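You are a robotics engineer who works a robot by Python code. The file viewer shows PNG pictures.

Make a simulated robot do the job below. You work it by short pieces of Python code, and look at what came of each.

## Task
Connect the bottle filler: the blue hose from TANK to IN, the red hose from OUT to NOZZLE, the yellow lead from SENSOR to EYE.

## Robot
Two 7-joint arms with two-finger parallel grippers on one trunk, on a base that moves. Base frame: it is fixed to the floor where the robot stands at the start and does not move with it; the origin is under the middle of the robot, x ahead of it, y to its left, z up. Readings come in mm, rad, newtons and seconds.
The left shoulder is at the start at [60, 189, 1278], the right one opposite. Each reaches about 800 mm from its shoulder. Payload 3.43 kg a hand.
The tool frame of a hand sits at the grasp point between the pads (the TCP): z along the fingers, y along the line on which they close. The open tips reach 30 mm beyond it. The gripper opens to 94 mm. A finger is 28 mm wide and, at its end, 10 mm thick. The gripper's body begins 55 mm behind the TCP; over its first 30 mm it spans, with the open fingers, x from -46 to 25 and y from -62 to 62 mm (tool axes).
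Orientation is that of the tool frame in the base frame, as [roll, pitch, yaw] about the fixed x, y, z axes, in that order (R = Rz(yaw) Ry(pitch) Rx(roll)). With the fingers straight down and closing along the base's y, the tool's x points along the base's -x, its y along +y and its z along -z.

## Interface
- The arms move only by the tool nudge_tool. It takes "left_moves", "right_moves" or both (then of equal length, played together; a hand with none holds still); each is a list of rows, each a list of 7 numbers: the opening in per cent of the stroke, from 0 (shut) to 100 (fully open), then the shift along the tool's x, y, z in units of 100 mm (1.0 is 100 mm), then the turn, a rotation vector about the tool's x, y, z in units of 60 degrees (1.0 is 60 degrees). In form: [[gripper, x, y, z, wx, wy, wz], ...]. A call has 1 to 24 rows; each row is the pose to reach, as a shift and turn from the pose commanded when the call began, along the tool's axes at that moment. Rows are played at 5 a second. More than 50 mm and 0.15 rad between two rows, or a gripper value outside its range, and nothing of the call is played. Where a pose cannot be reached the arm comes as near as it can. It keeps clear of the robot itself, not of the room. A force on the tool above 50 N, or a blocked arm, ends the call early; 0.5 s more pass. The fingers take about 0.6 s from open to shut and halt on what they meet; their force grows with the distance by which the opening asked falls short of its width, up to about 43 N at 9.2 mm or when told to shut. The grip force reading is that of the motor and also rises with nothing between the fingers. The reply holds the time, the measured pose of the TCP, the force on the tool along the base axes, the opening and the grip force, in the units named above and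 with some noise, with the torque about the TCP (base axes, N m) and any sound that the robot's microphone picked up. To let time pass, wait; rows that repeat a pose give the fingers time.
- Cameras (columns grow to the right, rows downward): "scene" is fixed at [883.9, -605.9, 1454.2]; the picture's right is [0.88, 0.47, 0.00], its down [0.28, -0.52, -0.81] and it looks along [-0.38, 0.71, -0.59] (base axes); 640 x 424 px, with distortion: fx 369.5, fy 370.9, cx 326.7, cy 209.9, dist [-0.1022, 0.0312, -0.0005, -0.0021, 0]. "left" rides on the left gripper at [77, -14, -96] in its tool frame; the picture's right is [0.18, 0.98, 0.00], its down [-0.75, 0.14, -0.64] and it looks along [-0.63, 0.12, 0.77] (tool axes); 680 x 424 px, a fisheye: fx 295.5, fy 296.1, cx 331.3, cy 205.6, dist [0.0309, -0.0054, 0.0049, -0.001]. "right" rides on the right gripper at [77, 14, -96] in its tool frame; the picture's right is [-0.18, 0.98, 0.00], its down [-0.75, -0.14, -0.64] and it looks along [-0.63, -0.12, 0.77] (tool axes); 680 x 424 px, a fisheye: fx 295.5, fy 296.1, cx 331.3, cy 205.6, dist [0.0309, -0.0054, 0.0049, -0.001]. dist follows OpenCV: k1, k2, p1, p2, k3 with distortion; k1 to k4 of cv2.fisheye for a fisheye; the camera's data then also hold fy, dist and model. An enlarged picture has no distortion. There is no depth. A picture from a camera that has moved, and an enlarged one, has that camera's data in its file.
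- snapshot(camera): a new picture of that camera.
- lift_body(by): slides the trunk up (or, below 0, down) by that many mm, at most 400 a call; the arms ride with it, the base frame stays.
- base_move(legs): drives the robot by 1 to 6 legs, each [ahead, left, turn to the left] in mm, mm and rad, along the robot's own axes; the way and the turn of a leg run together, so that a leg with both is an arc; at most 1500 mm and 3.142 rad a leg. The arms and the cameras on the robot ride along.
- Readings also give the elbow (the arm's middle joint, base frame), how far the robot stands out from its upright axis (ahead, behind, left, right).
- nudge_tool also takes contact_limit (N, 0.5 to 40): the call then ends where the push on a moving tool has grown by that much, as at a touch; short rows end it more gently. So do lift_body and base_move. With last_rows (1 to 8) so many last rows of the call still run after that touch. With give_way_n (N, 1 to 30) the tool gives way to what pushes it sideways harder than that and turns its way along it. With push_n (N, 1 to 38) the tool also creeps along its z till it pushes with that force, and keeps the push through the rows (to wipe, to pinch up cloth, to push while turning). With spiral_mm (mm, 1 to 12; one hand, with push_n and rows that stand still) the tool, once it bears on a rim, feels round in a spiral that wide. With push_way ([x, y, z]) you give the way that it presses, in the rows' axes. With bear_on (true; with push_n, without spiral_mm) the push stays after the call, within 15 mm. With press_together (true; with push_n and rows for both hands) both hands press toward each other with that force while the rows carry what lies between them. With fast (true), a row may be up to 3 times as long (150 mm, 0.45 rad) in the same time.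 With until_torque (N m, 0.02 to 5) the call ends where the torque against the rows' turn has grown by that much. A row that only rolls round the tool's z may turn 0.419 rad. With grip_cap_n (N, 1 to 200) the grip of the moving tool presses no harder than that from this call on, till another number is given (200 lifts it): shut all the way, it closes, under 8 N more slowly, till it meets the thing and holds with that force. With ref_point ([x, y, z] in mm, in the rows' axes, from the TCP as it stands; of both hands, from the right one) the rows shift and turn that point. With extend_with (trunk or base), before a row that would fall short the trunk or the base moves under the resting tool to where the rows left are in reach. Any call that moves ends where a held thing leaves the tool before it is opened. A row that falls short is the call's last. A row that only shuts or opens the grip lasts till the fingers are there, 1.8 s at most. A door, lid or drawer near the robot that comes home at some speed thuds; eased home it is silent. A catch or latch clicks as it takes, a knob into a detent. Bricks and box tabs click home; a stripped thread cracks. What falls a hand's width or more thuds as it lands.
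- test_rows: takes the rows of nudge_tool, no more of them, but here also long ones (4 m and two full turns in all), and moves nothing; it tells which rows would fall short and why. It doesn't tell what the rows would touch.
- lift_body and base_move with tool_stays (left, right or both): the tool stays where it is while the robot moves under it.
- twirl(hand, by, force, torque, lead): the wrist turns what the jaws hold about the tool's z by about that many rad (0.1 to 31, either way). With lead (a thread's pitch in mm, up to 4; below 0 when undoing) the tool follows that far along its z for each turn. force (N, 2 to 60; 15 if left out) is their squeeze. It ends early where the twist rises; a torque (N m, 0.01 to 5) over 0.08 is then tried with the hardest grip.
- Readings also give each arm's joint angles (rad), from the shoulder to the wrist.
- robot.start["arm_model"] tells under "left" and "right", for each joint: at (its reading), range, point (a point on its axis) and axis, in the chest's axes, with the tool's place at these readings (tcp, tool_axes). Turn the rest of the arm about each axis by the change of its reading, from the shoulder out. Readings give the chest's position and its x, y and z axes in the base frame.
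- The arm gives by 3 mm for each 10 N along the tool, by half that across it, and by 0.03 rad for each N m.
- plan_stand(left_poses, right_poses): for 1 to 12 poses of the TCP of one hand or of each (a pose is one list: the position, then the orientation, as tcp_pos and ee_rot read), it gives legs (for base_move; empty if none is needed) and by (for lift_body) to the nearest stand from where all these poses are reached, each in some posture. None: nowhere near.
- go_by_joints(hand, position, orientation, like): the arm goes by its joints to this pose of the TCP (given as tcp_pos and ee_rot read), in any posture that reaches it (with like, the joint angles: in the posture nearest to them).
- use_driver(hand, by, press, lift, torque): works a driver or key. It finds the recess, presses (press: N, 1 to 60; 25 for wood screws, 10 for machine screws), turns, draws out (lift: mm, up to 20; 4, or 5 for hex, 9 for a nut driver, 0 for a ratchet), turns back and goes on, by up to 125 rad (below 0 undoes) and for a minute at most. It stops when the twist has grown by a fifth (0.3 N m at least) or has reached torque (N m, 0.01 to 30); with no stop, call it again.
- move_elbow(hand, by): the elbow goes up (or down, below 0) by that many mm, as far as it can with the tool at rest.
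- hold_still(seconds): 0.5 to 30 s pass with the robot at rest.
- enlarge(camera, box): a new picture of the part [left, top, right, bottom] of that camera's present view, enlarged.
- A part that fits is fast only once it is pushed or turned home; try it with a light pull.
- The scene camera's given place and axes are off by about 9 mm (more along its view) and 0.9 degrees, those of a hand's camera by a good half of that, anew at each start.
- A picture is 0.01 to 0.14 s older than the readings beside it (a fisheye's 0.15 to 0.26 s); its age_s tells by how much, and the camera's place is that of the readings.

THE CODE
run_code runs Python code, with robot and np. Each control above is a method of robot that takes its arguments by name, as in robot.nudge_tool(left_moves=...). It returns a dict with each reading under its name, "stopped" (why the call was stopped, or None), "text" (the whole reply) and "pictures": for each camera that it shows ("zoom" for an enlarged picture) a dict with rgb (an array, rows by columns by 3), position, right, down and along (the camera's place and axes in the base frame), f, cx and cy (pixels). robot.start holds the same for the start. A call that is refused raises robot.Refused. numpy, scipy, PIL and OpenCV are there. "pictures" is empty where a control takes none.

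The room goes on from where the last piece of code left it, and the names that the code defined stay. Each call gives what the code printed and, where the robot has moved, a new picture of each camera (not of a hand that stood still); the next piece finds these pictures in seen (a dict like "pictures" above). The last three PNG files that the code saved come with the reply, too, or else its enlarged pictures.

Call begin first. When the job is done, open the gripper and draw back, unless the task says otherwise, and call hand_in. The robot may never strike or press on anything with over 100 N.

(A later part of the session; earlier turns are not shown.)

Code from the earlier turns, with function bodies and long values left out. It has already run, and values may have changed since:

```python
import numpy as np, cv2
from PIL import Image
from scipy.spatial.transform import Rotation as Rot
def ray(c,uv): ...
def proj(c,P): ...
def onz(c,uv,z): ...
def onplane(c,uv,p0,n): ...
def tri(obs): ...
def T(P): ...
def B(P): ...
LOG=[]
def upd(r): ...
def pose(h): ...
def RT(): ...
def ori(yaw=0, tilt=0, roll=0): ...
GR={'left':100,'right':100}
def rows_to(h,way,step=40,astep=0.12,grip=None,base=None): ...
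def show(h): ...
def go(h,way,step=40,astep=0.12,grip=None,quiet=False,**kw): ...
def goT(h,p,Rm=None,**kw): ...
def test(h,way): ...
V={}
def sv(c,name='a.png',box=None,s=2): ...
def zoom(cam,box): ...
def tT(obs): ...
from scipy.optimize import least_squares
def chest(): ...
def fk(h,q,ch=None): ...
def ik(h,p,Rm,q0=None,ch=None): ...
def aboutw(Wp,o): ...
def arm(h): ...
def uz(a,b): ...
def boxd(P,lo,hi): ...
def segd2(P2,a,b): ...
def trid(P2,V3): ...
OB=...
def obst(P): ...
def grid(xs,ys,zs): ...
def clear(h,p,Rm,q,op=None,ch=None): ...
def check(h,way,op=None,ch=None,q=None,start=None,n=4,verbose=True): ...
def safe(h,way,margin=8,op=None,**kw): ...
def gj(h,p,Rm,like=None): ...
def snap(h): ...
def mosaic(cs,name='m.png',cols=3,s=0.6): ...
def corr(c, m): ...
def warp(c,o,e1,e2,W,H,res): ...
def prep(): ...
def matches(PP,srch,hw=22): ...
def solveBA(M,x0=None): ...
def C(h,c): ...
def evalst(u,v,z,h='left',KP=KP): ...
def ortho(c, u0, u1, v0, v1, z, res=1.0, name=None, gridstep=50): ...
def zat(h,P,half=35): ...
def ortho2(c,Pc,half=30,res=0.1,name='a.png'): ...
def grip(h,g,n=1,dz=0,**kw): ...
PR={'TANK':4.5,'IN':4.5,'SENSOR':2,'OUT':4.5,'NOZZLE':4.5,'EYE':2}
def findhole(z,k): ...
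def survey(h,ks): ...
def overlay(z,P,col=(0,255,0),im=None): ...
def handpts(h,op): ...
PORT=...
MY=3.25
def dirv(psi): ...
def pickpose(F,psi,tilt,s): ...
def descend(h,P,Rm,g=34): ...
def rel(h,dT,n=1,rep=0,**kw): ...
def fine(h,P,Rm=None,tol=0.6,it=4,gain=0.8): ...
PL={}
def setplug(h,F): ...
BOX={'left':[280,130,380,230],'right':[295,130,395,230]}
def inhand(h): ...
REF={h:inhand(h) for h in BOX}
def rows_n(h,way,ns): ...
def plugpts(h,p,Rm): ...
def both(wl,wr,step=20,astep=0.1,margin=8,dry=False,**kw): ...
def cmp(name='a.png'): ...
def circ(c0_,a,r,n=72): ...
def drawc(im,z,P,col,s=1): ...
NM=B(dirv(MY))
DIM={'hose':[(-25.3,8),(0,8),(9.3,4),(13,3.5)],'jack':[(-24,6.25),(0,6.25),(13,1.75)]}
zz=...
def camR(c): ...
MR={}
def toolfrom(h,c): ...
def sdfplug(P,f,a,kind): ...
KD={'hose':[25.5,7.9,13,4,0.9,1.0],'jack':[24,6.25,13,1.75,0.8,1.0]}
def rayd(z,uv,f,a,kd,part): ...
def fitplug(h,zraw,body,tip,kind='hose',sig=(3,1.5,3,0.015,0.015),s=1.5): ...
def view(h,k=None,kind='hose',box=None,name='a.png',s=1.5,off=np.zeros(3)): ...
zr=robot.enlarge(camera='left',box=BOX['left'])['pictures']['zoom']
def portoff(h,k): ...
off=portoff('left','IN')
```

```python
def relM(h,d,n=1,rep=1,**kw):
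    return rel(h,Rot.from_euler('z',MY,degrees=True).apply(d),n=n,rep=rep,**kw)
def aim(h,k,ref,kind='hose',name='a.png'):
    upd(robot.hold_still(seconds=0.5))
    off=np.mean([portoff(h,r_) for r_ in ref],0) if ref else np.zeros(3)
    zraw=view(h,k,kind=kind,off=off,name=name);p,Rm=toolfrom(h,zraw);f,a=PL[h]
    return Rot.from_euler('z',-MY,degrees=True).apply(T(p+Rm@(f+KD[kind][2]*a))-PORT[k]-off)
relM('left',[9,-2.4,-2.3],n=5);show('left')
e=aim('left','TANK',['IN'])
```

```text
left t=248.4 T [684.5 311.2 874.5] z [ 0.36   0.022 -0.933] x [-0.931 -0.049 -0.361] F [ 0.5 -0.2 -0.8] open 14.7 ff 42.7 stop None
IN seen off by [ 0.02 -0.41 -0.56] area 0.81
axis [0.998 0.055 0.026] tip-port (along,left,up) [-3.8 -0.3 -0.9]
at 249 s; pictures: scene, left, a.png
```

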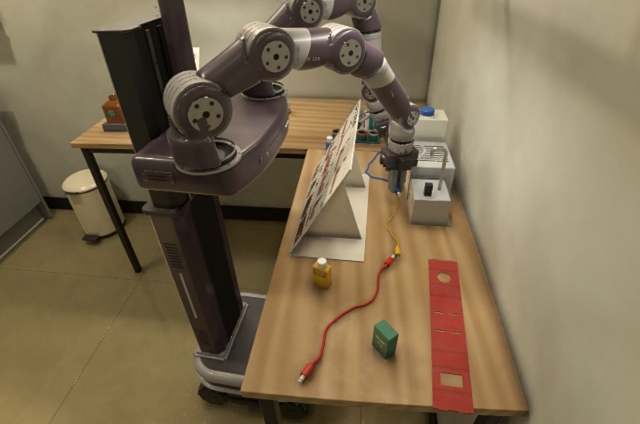

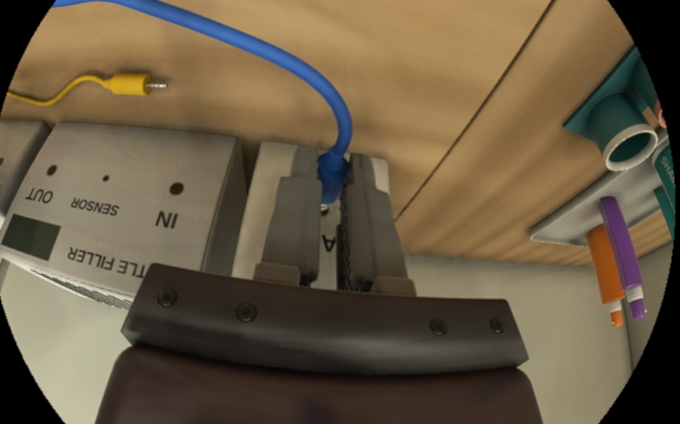

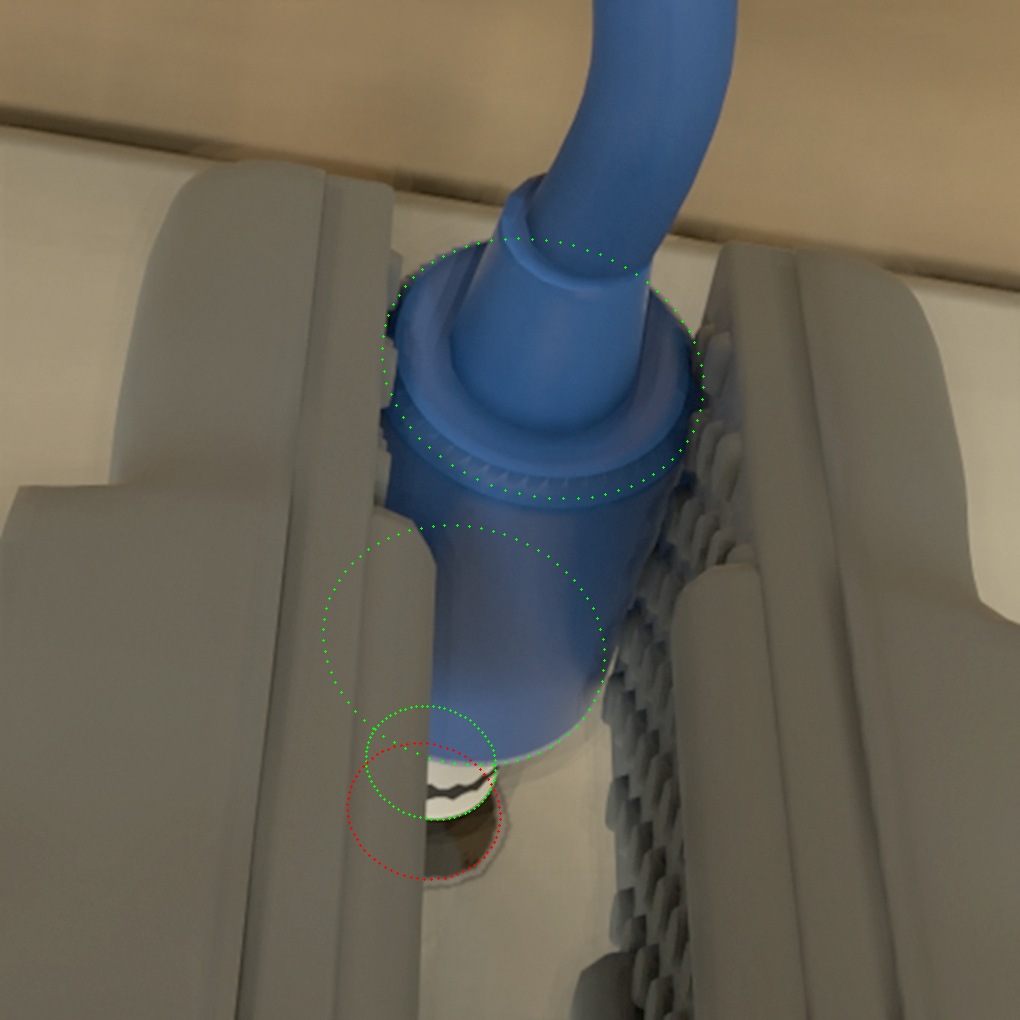

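```python
def push(h,N=15,spiral=3,n=5,**kw):
    p,Rm=pose(h);w=Rm.T@NM
    args=dict(push_n=N,push_way=[float(x) for x in w])
    if spiral: args['spiral_mm']=spiral
    r=upd(robot.nudge_tool(**{h+'_moves':[[GR[h],0,0,0,0,0,0]]*n},**args,**kw))
    print('\n'.join(l for l in r['text'].split('\n') if not any(l.startswith(x) for x in('left_','right_','chest','robot x','stands','trunk','clock'))))
    show(h);print('moved',Rot.from_euler('z',-MY,degrees=True).apply(T(pose(h)[0]-p)).round(1),'torque',T(r[h+'_wrist_torque']));return r
relM('left',[1,0.2,0.6]);show('left')
r=push('left',15)
e=aim('left','TANK',['IN'])
```

```text
left t=252.4 T [686.  311.2 876.2] z [ 0.359  0.021 -0.933] x [-0.932 -0.047 -0.36 ] F [ 0.4 -1.1 -0.5] open 14.7 ff 42.7 stop None
left joints allow a turn about the tool's z of: [5.236, -2.443]
the left tool went since the first touch: [7.6, 3.4, 1.5]
stops so far: 5
stopped in row 5 (left hand): it sank and bears again, or is held from two sides; the commanded pose is now the measured one
left t=256.9 T [704.2 313.8 876.4] z [ 0.308  0.018 -0.951] x [-0.95  -0.047 -0.309] F [-6.5 -0.9  0.5] open 14.7 ff 43.3 stop stopped in row 5 (left hand): it sank and bears again, or is held from two sides; the commanded pose is now the measured one
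moved [18.3  1.5  0.2] torque [ 0.026 -1.127 -0.19 ]
IN seen off by [ 0. -0. -1.] area 0.75
axis [ 0.998  0.054 -0.025] tip-port (along,left,up) [14.8  0.1 -1.7]
at 258 s; pictures: scene, left, a.png
```

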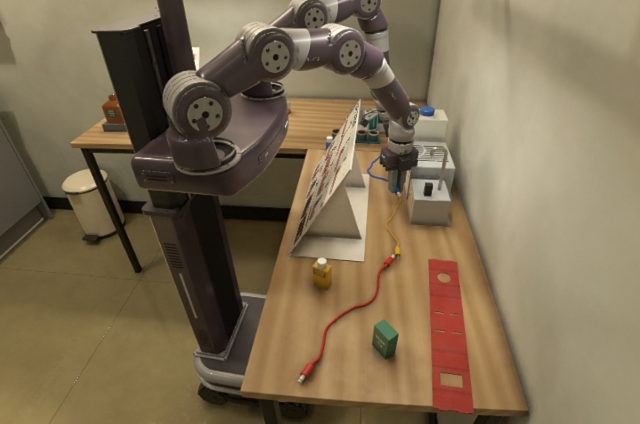

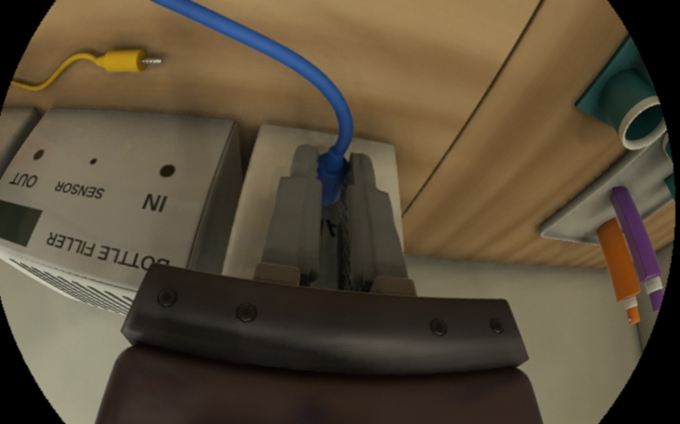

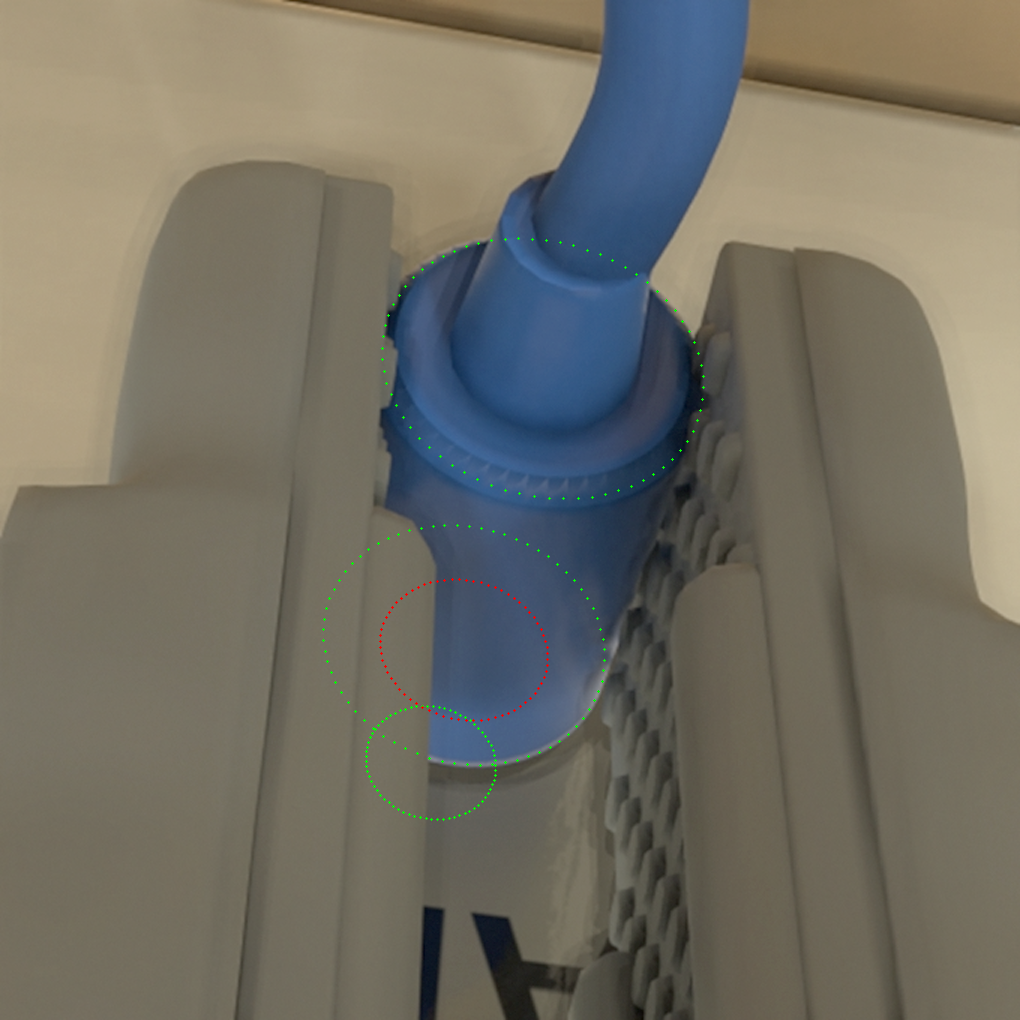

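```python
def ft(h,sec=0.6):
    r=upd(robot.hold_still(seconds=sec));Mr=Rot.from_euler('z',-MY,degrees=True)
    p,Rm=pose(h);F=Mr.apply(T(r[h+'_force']));print('  F',F.round(1),'M',Mr.apply(T(r[h+'_wrist_torque'])).round(2),'P',T(p).round(1),'tilt %.1f'%np.degrees(np.arcsin(Rm[:,2]@NM)),[l for l in r['text'].split('\n') if 'sound' in l or 'click' in l or 'heard' in l]);return F
def tiltabout(h,deg,d=[0,0,0],n=3):
    p,Rm=pose(h);f,a=PL[h];ax=Rm.T@B(dirv(MY+90));rv=-np.radians(deg)*ax/(np.pi/3);dd=Rm.T@B(Rot.from_euler('z',MY,degrees=True).apply(d))/100
    rows=[[GR[h],*[float(x) for x in dd*(i+1)/n],*[float(x) for x in rv*(i+1)/n]] for i in range(n)]
    r=upd(robot.nudge_tool(**{h+'_moves':rows},ref_point=[float(x) for x in f]));print(r['stopped'],[l for l in r['text'].split('\n') if 'sound' in l or 'click' in l or 'heard' in l]);return r
print(r['text'])
ft('left')
tiltabout('left',1.5);ft('left')
```

```text
clock: 256.9
left_tcp_pos: [554.4, 535.7, 876.4]
left_ee_rot: [3.139, 0.314, -2.743]
left_force: [-5.8, -3.1, 0.5]
left_mean force: [-5.93, -2.08, 0.32]
left_wrist_torque: [0.41, -1.05, -0.19]
left_opening: 14.7
left_finger_force: 43.3
left_joint angles: [0.571, 1.04, 0.117, 1.787, -1.061, -0.168, 0.574]
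left_elbow: [442.5, 440.1, 1329.1]
right_tcp_pos: [640.7, 285.6, 887.2]
right_ee_rot: [3.139, 0.003, 2.356]
right_force: [0.0, -0.4, -0.1]
right_mean force: [-0.11, -0.01, -0.16]
right_wrist_torque: [-0.01, 0.01, -0.02]
right_opening: 14.4
right_finger_force: 42.8
right_joint angles: [-0.7, 1.091, 0.365, 0.979, -0.002, 0.705, 1.815]
right_elbow: [534.0, 106.6, 1277.9]
left joints allow a turn about the tool's z of: [5.236, -2.443]
the left tool went since the first touch: [7.6, 3.4, 1.5]
trunk travel left (down, up): [-791.0, 199.0]
robot x, y, heading: [261.5, 9.2, 0.331]
stands out: [502.0, 256.0, 451.0, 279.0]
chest position: [263.2, 13.1, 1218.7]
chest axes: [[0.9463, 0.3233, -0.0009], [-0.3233, 0.9463, -0.0014], [0.0003, 0.0016, 1.0]]
stops so far: 5
stopped in row 5 (left hand): it sank and bears again, or is held from two sides; the commanded pose is now the measured one
  F [-5.5 -1.1  2.6] M [-0.01  0.03  0.  ] P [704.2 313.9 876.3] tilt 18.1 ['heard: snap']
None []
  F [-3.4  0.  -0.1] M [ 0.04  0.06 -0.01] P [703.9 313.7 875.9] tilt 18.9 []
at 263 s; pictures: scene
```

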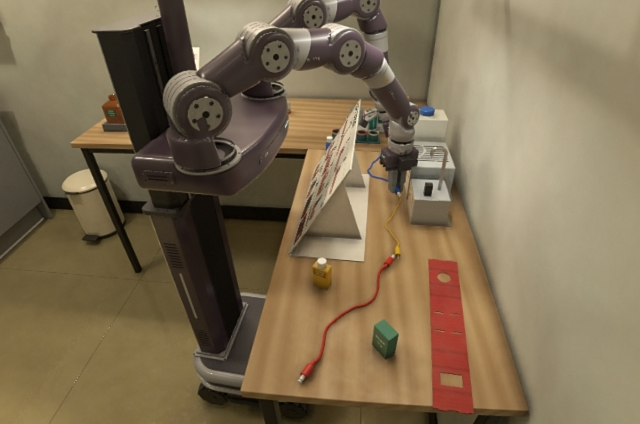

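```python
_u=upd
def upd(r):
    for l in r.get('text','').split('\n'):
        if 'heard' in l or 'leant' in l or 'slip' in l or 'left the' in l: print('  >>',r.get('clock'),l)
    LOG.append(r.get('text',''))
    return _u(r)
e=aim('left','TANK',['IN'])
for i in range(4):
    relM('left',[-0.8,0,0]);F=ft('left')
    if F[0]>3: break
e=aim('left','TANK',['IN'],name='b.png')
```

```text
IN seen off by [ 0.01 -0.26  0.4 ] area 0.76
axis [ 0.998  0.055 -0.01 ] tip-port (along,left,up) [14.9  0.2 -1.5]
  F [-0.8 -2.3 -0.5] M [-0.07  0.03 -0.06] P [704.  313.2 876.3] tilt 19.2 []
  F [-1.2 -0.1  0.2] M [-0.02 -0.   -0.01] P [703.9 313.1 876.3] tilt 19.2 []
  F [ 3.7  0.6 -0.4] M [ 0.01 -0.09  0.02] P [703.8 313.1 876.1] tilt 19.3 []
IN seen off by [ 0.07 -1.26 -2.21] area 0.77
axis [ 0.999  0.053 -0.005] tip-port (along,left,up) [13.5  1.1 -0.4]
at 267 s; pictures: scene, a.png, b.png
```

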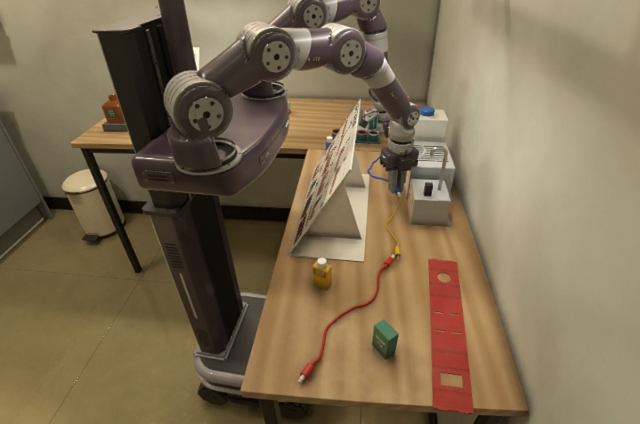

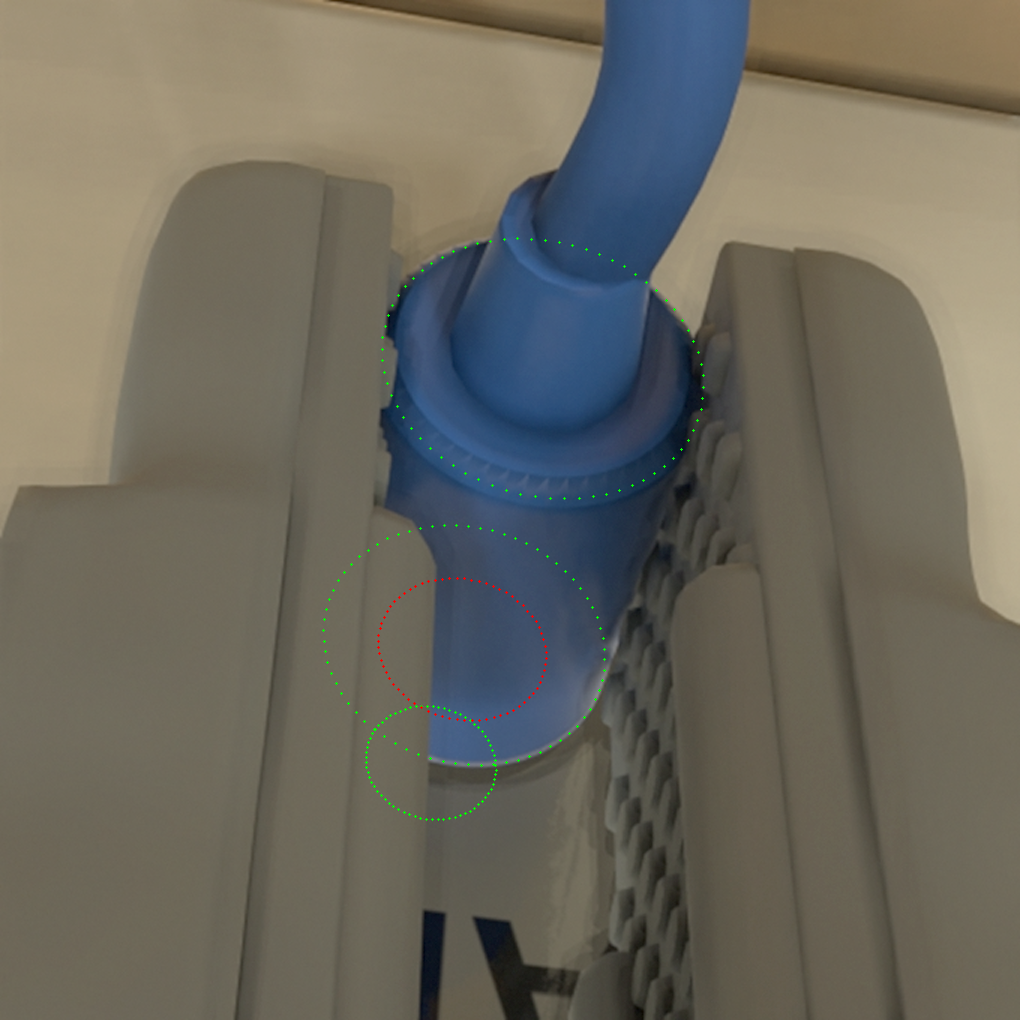

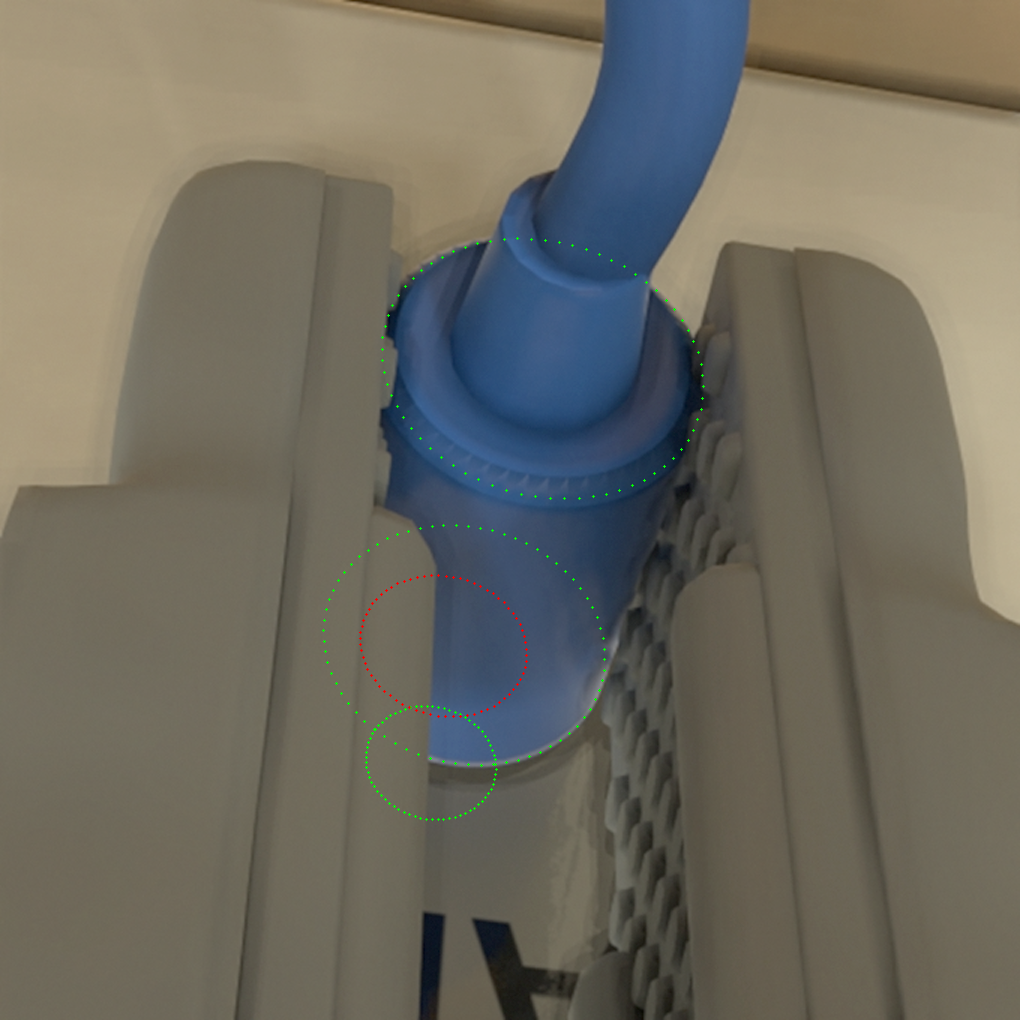

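```python
relM('left',[0.7,0,0]);ft('left')
grip('left',36,n=2)
relM('left',[-10,0,3],n=3);show('left')
p,Rm=pose('left')
safe('left',[(B([675,316,905]),ori(MY,17))],margin=5,step=10)
upd(robot.hold_still(seconds=0.5))
z=zat('left',B(PORT['TANK'])-12*NM,45)
zs=zoom('scene',[380,140,430,190])
```

```text
F [1.8 0.2 0.9] M [ 0.   -0.1  -0.01] P [703.9 313.2 876.2] tilt 19.1 []
left t=269.3 T [703.1 314.  875.7] z [ 0.329  0.021 -0.944] x [-0.943 -0.046 -0.33 ] F [-0.2  0.2 -0.4] open 33.3 ff 0.0 stop None
left t=270.3 T [693.1 314.7 877.5] z [ 0.325  0.023 -0.945] x [-0.944 -0.044 -0.326] F [ 0.3 -0.1 -0.4] open 33.3 ff 0.1 stop None
 check left ikerr 0.0 [('box/tank', 12), ('fing/tank', 16), ('fing2/tank', 25), ('body/tank', 33)] q [ 0.62  0.92  0.14  1.91 -1.07 -0.17  0.54]
left t=271.6 T [675.4 315.1 905.8] z [ 0.295  0.019 -0.955] x [-0.954 -0.058 -0.296] F [-0.1  0.1 -0.3] open 33.3 ff 0.1 stop None
at 272 s; pictures: scene, left, 382_zoom.png, 383_zoom.png
```

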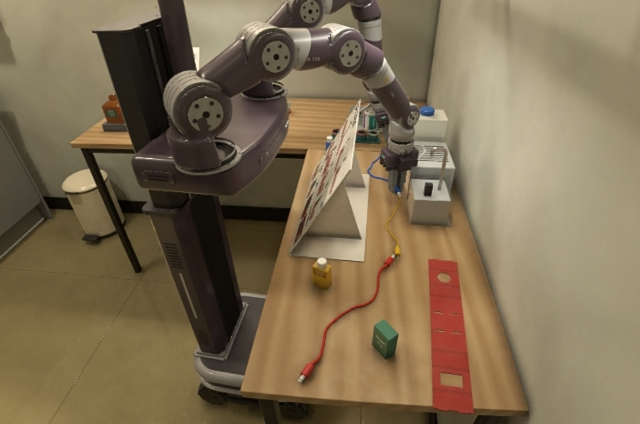

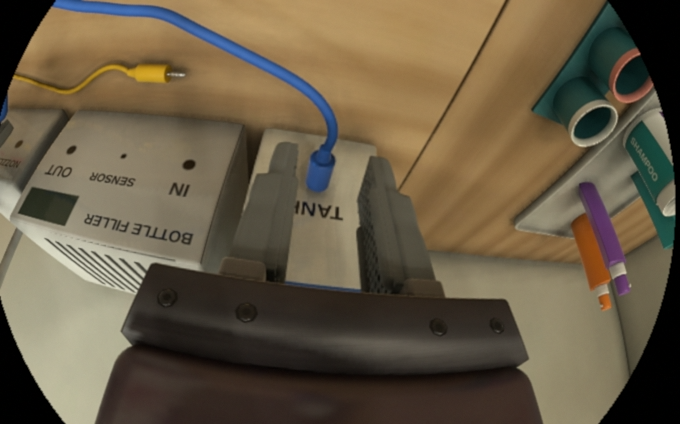

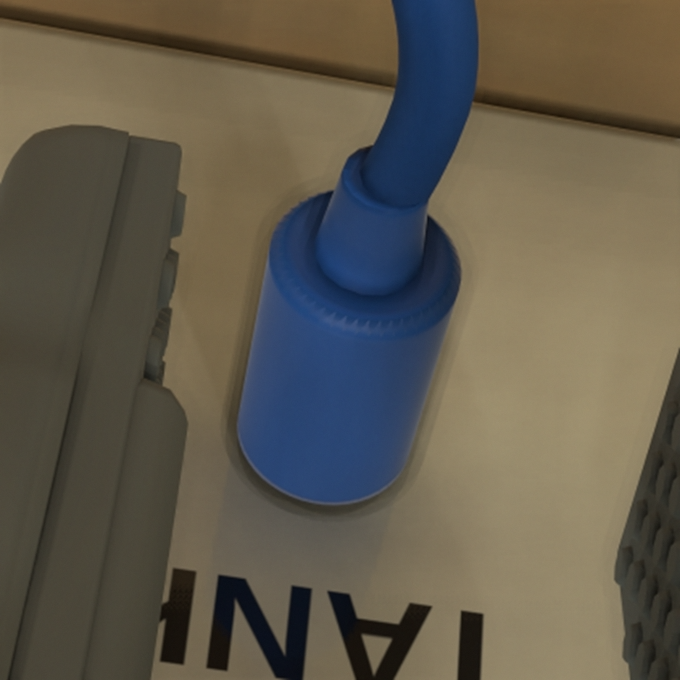

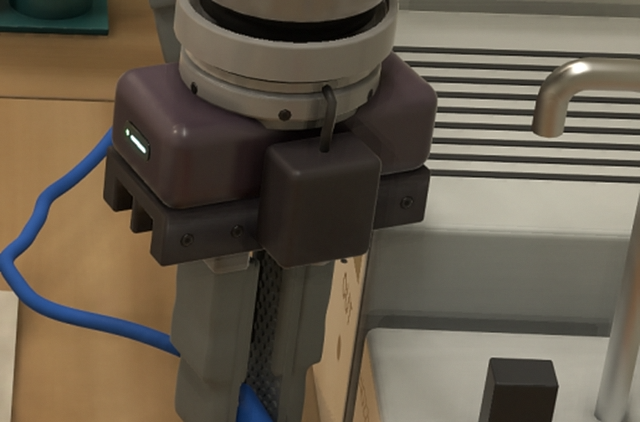

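```python
OB['lefttab']=([380,440,800],[900,900,965])
w=[(B([660,325,935]),ori(32,16)),(B([645,345,985]),ori(42,0))]
print(test('left',w));safe('left',w,astep=0.08,step=15);arm('left')
w=[(B([630,400,1020]),ori(-10)),(B([640,420,1020]),ori(-80))]
print(test('left',w));safe('left',w,astep=0.13);arm('left')
r=upd(robot.base_move(legs=[[0,120,0]],tool_stays='both'));print(r['stopped'],T([*r['robot x, y, heading'][:2],0]),r['robot x, y, heading']);show('left');show('right');arm('right')
```

```text
every row is in reach
 check left ikerr 0.0 [('cam/sign', 15), ('box/tank', 21), ('body/tank', 26), ('fing/tank', 26)] q [ 0.64  0.57  0.45  1.59 -0.    0.53  0.11]
left t=275.1 T [645.3 344.6 986.2] z [ 0.004 -0.003 -1.   ] x [-0.745 -0.667 -0.001] F [0.2 0.2 0.3] open 33.3 ff 0.1 stop None
left q [0.642 0.686 0.267 1.714 0.007 0.471 0.101]
[[315.0, 108.0, 1230.0], [397.0, 167.0, 1353.0], [518.0, 254.0, 1416.0], [575.0, 295.0, 1355.0], [644.0, 344.0, 1191.0]]
every row is in reach
 check left ikerr 0.0 [('fing/lefttab', 25), ('body/tank', 45), ('box/tank', 46), ('fing2/lefttab', 50)] q [ 0.78  0.75  0.17  1.55 -0.    0.67 -2.16]
left t=278.9 T [ 639.7  420.3 1017.1] z [-0.008 -0.001 -1.   ] x [-0.172  0.985  0.   ] F [-0.3 -0.2 -0.8] open 33.3 ff 0.1 stop None
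left q [ 0.78   0.731  0.199  1.538 -0.009  0.677 -2.152]
[[315.0, 108.0, 1230.0], [392.0, 181.0, 1348.0], [499.0, 284.0, 1415.0], [558.0, 339.0, 1369.0], [641.0, 418.0, 1225.0]]
None [252.184  40.277   0.   ] [223.2, 124.1, 0.332]
left t=282.2 T [ 638.6  422.6 1020.1] z [-0.009  0.    -1.   ] x [-0.175  0.985  0.002] F [-0.3 -0.4 -0.6] open 33.3 ff 0.0 stop None
right t=282.2 T [700.1  50.5 888.4] z [ 0.001 -0.002 -1.   ] x [-0.422  0.907 -0.002] F [-0.5  0.3 -0.6] open 14.4 ff 42.7 stop None
right q [-0.489  0.88   0.548  1.25  -0.003  0.461  1.606]
[[309.0, -148.0, 1230.0], [418.0, -93.0, 1331.0], [563.0, -19.0, 1319.0], [625.0, 12.0, 1257.0], [699.0, 49.0, 1093.0]]
at 282 s; pictures: scene, left
```

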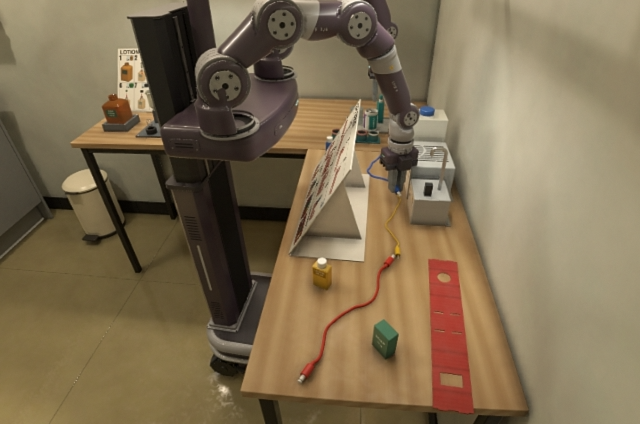

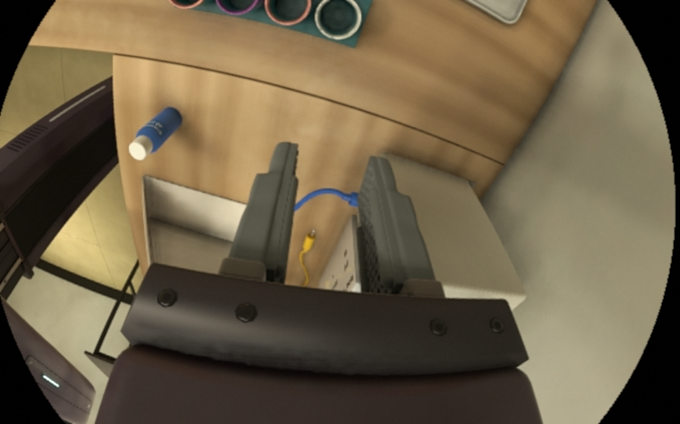

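```python
grip('left',100)
w=[(B([695,120,885]),ori(-62)),(B([690,170,882]),ori(-45))]
print(test('right',w));safe('right',w,op=15,step=10,astep=0.06)
V['t']=snap('left')
w=[(B([688,205,879]),ori(-20,4)),(B([686,225,875]),ori(MY,10))]
print(test('right',w));safe('right',w,op=15,step=8,astep=0.06);arm('right')
upd(robot.hold_still(seconds=0.5))
zr=view('right','IN')
```

```text
left t=283.3 T [ 640.2  422.1 1017.3] z [-0.01  -0.004 -1.   ] x [-0.174  0.985 -0.002] F [0.3 0.2 0.1] open 94.0 ff 0.1 stop None
every row is in reach
 check right ikerr 0.0 [('fing2/fill', 8), ('fing/fill', 12), ('fing2/noz', 16), ('body/fill', 20)] q [-0.72  1.1   0.39  0.99 -0.    0.66  1.48]
Traceback (most recent call last):
  File "code77", line 4, in <module>
    print(test('right',w));safe('right',w,op=15,step=10,astep=0.06)
                           ~~~~^^^^^^^^^^^^^^^^^^^^^^^^^^^^^^^^^^^^
  File "code28", line 50, in safe
    if d<margin or e>2: raise RuntimeError('not safe: %.0f %.1f'%(d,e))
                        ^^^^^^^^^^^^^^^^^^^^^^^^^^^^^^^^^^^^^^^^^^^^^^^
RuntimeError: not safe: 8 0.0
at 283 s; pictures: scene, left
```

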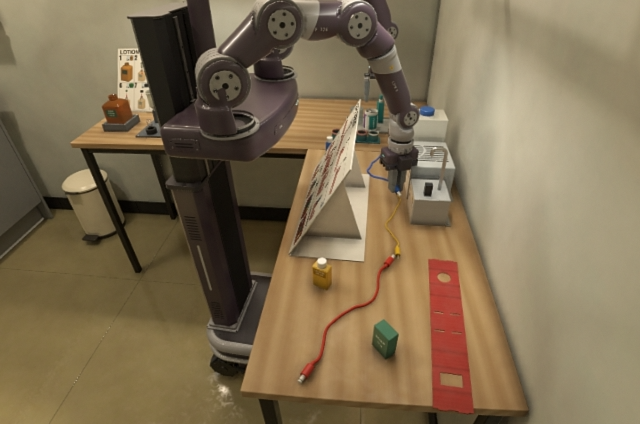

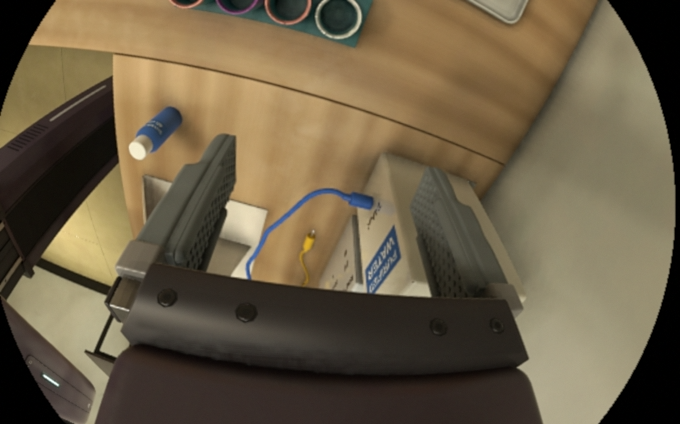

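```python
_ob=obst
MACH=dict(noz=([731.5,-36,800],[850,70,887]),fill=([731.5,88,800],[880,258,917]),tank=([731.5,272,800],[860,362,1012]))
for k in MACH: OB.pop(k)
def obst(P):
    o=_ob(P);Q=P.copy();Q[:,0]+=(P[:,1]-227.4)*np.tan(np.radians(MY))
    for k,v in MACH.items(): o[k]=boxd(Q,*v)
    return o
w=[(B([695,120,885]),ori(-62)),(B([690,170,882]),ori(-45))]
print(test('right',w));safe('right',w,op=15,step=10,astep=0.06)
V['t']=snap('left')
w=[(B([686,205,879]),ori(-20,4)),(B([686,225,875]),ori(MY,10))]
print(test('right',w));safe('right',w,op=15,step=8,astep=0.06);arm('right')
upd(robot.hold_still(seconds=0.5))
zr=view('right','IN')
```

```text
every row is in reach
 check right ikerr 0.0 [('fing2/noz', 16), ('fing2/fill', 16), ('body/fill', 20), ('box/fill', 20)] q [-0.72  1.1   0.39  0.99 -0.    0.66  1.48]
right t=286.3 T [689.6 171.1 880.4] z [ 0.005 -0.    -1.   ] x [-0.708  0.706 -0.004] F [-0.1  0.1 -1.1] open 14.4 ff 42.9 stop None
every row is in reach
 check right ikerr 0.0 [('body/tank', 16), ('body/fill', 19), ('box/fill', 19), ('fore/sign', 20)] q [-0.85  1.16  0.37  0.93 -0.23  0.56  0.96]
right t=290.4 T [686.2 223.6 874.9] z [ 0.167  0.011 -0.986] x [-0.984 -0.057 -0.167] F [-0.9  0.8 -0.3] open 14.4 ff 42.8 stop None
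right q [-0.841  1.15   0.375  0.937 -0.218  0.565  0.942]
[[310.0, -146.0, 1231.0], [409.0, -40.0, 1295.0], [518.0, 77.0, 1268.0], [573.0, 137.0, 1222.0], [652.0, 221.0, 1079.0]]
axis [ 0.998  0.056 -0.006] tip-port (along,left,up) [-10.3  -0.7   0.7]
at 291 s; pictures: scene, right, a.png
```

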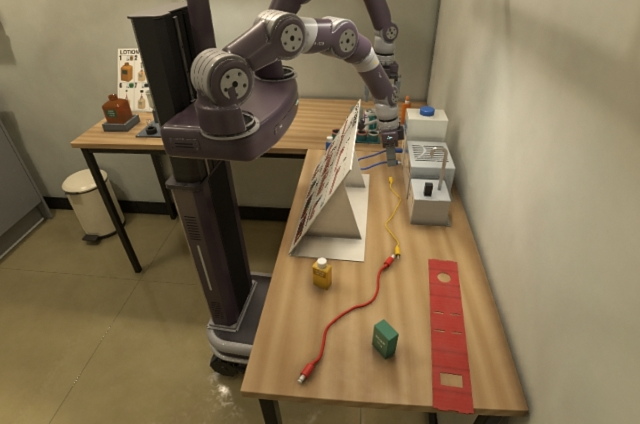

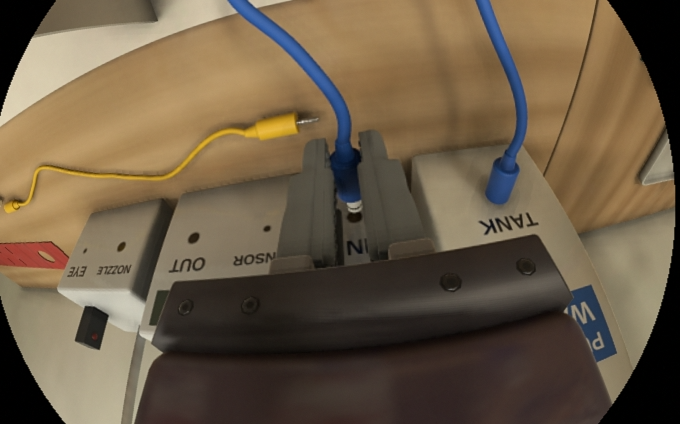

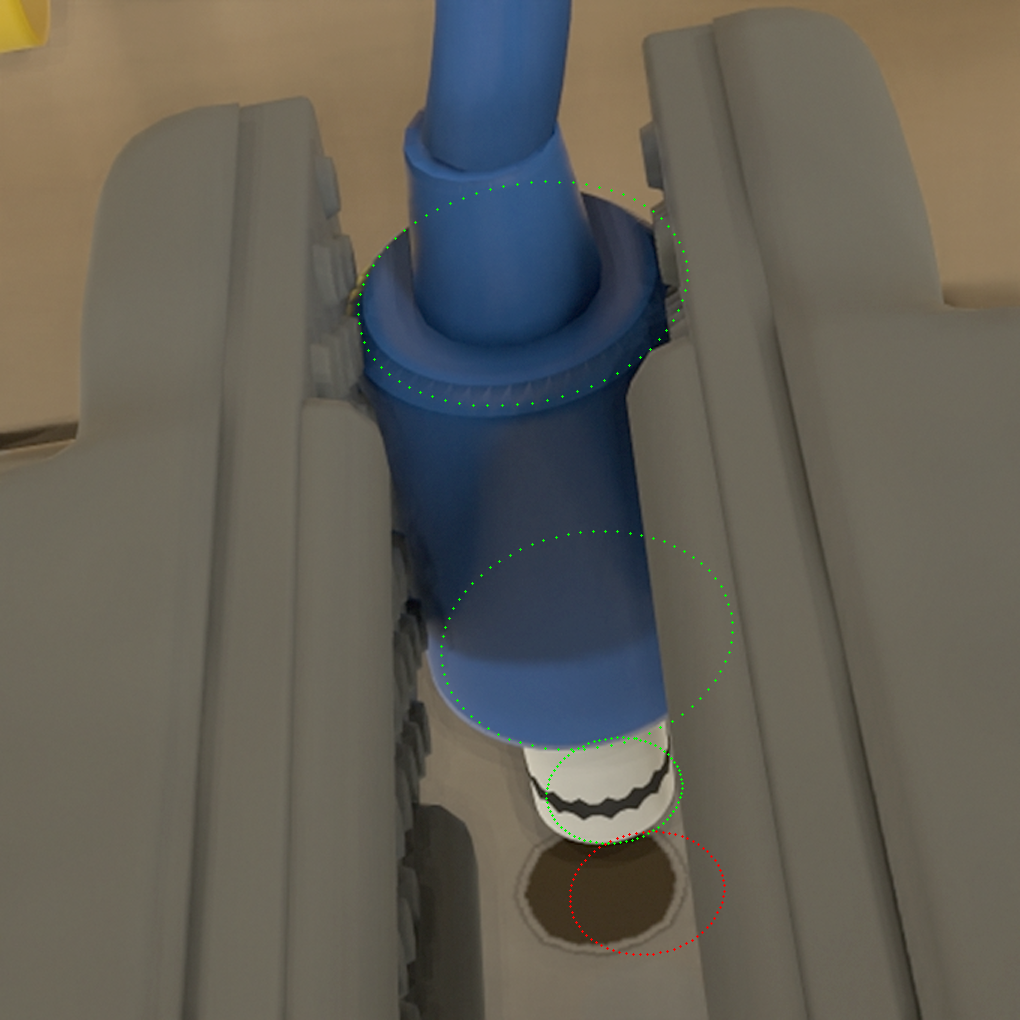

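```python
PL['right']=fitplug('right',zr,[(408,232),(380,258),(364,288),(585,192),(620,205),(650,226),(428,650),(440,692),(470,726),(520,745),(570,748),(620,738),(660,721)],[(526,760),(531,795),(548,826),(580,842),(615,843),(650,829),(670,806)])
print(PL['right'])
o1=T(onplane(C('right',zr),np.array([600,886])/1.5,B(PORT['IN']),NM))-PORT['IN'];print(o1)
e=aim('right','IN',['SENSOR','OUT'],name=None)
_=view('right','IN',off=o1,name=None)
relM('right',[-e[0]-3.5,-e[1],-e[2]+0.2],n=4);show('right')
e=aim('right','IN',['SENSOR'])
```

```text
dx [-1.726 -0.621  2.078 -0.012  0.007] res [-0.04 -0.03 -0.14  0.08  0.01 -0.05  0.05  0.12  0.15 -0.01 -0.1  -0.15 -0.08 -0.03  0.1  -0.01 -0.07 -0.02  0.09  0.17]
(array([-19.956,  -0.621,  28.884]), array([-0.987, -0.007,  0.163]))
[ 0.152 -2.68  -0.906]
SENSOR seen off by [ 0.11 -1.96 -0.6 ] area 1.05
OUT seen off by [ 0.07 -1.24 -0.29] area 0.81
axis [0.999 0.049 0.007] tip-port (along,left,up) [-8.2  0.1 -0.4]
axis [0.999 0.049 0.007] tip-port (along,left,up) [-8.2  1.2  0.1]
right t=292.4 T [689.8 224.4 877.2] z [ 0.168  0.009 -0.986] x [-0.984 -0.056 -0.168] F [ 0.8 -0.8 -1.2] open 14.4 ff 43.3 stop None
SENSOR seen off by [ 0.03 -0.5  -0.62] area 1.04
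axis [0.999 0.049 0.006] tip-port (along,left,up) [-4.3  0.8  1.1]
at 293 s; pictures: scene, right, a.png
```

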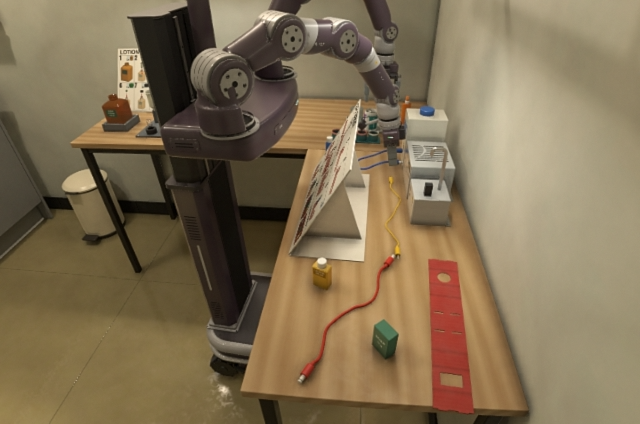

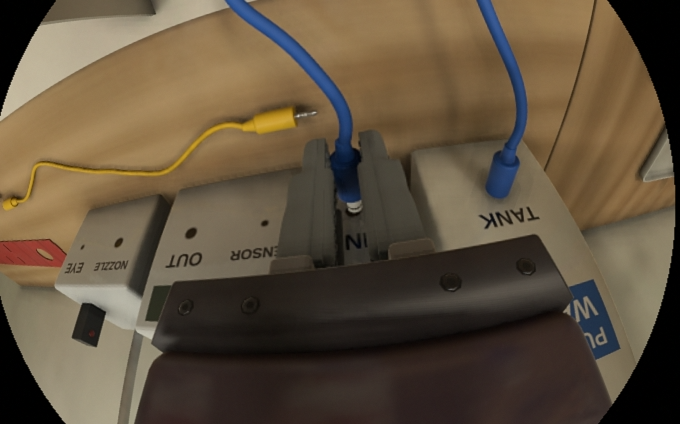

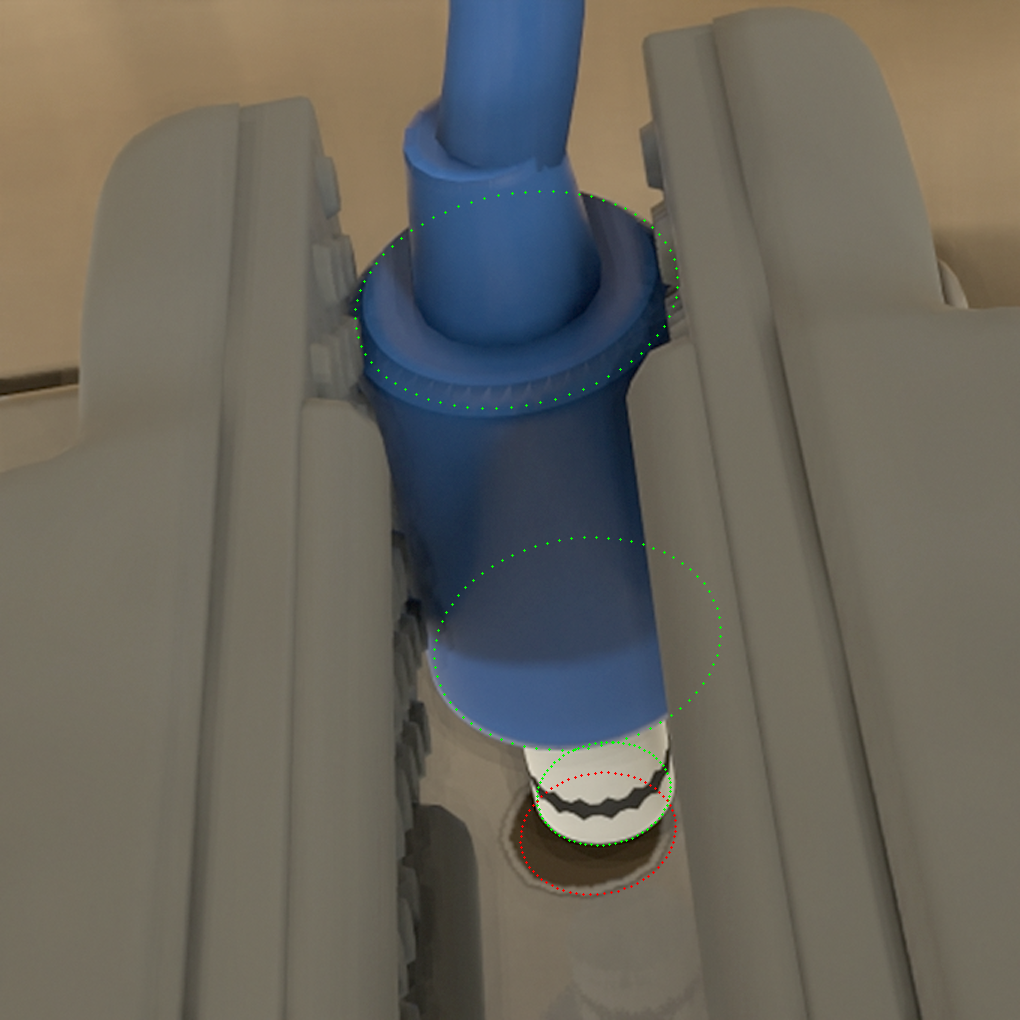

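```python
relM('right',[1.5,-1.2,-1.2]);show('right')
e=aim('right','IN',['SENSOR'],name='b.png')
r=push('right',12)
ft('right');ft('right',2)
e=aim('right','IN',['SENSOR'])
```

```text
right t=293.5 T [692.6 224.  874.7] z [ 0.168  0.009 -0.986] x [-0.984 -0.056 -0.168] F [-0.3  0.2 -0.9] open 14.4 ff 42.7 stop None
SENSOR seen off by [ 0.09 -1.63 -0.04] area 1.03
axis [0.999 0.048 0.006] tip-port (along,left,up) [-1.9  0.1 -0.3]
right joints allow a turn about the tool's z of: [2.094, -3.84]
the right tool went since the first touch: [5.7, 2.2, 1.2]
stops so far: 5
stopped in row 5 (right hand): it sank and bears again, or is held from two sides; the commanded pose is now the measured one
right t=297.8 T [706.5 223.  876.3] z [ 0.126  0.004 -0.992] x [-0.99  -0.061 -0.126] F [-5.4  0.1  1.2] open 14.4 ff 43.0 stop stopped in row 5 (right hand): it sank and bears again, or is held from two sides; the commanded pose is now the measured one
moved [14.  -1.6  1.8] torque [0.025 0.097 0.01 ]
  F [-3.9 -0.5  0.1] M [0.   0.08 0.03] P [706.5 223.  876.3] tilt 7.2 []
  F [-4.9 -0.3  0.7] M [0.01 0.05 0.01] P [706.4 222.9 876.3] tilt 7.2 []
SENSOR seen off by [ 0.04 -0.72  0.6 ] area 0.96
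axis [ 0.998  0.055 -0.035] tip-port (along,left,up) [11.4 -0.9 -2.1]
at 301 s; pictures: scene, right, b.png, a.png
```

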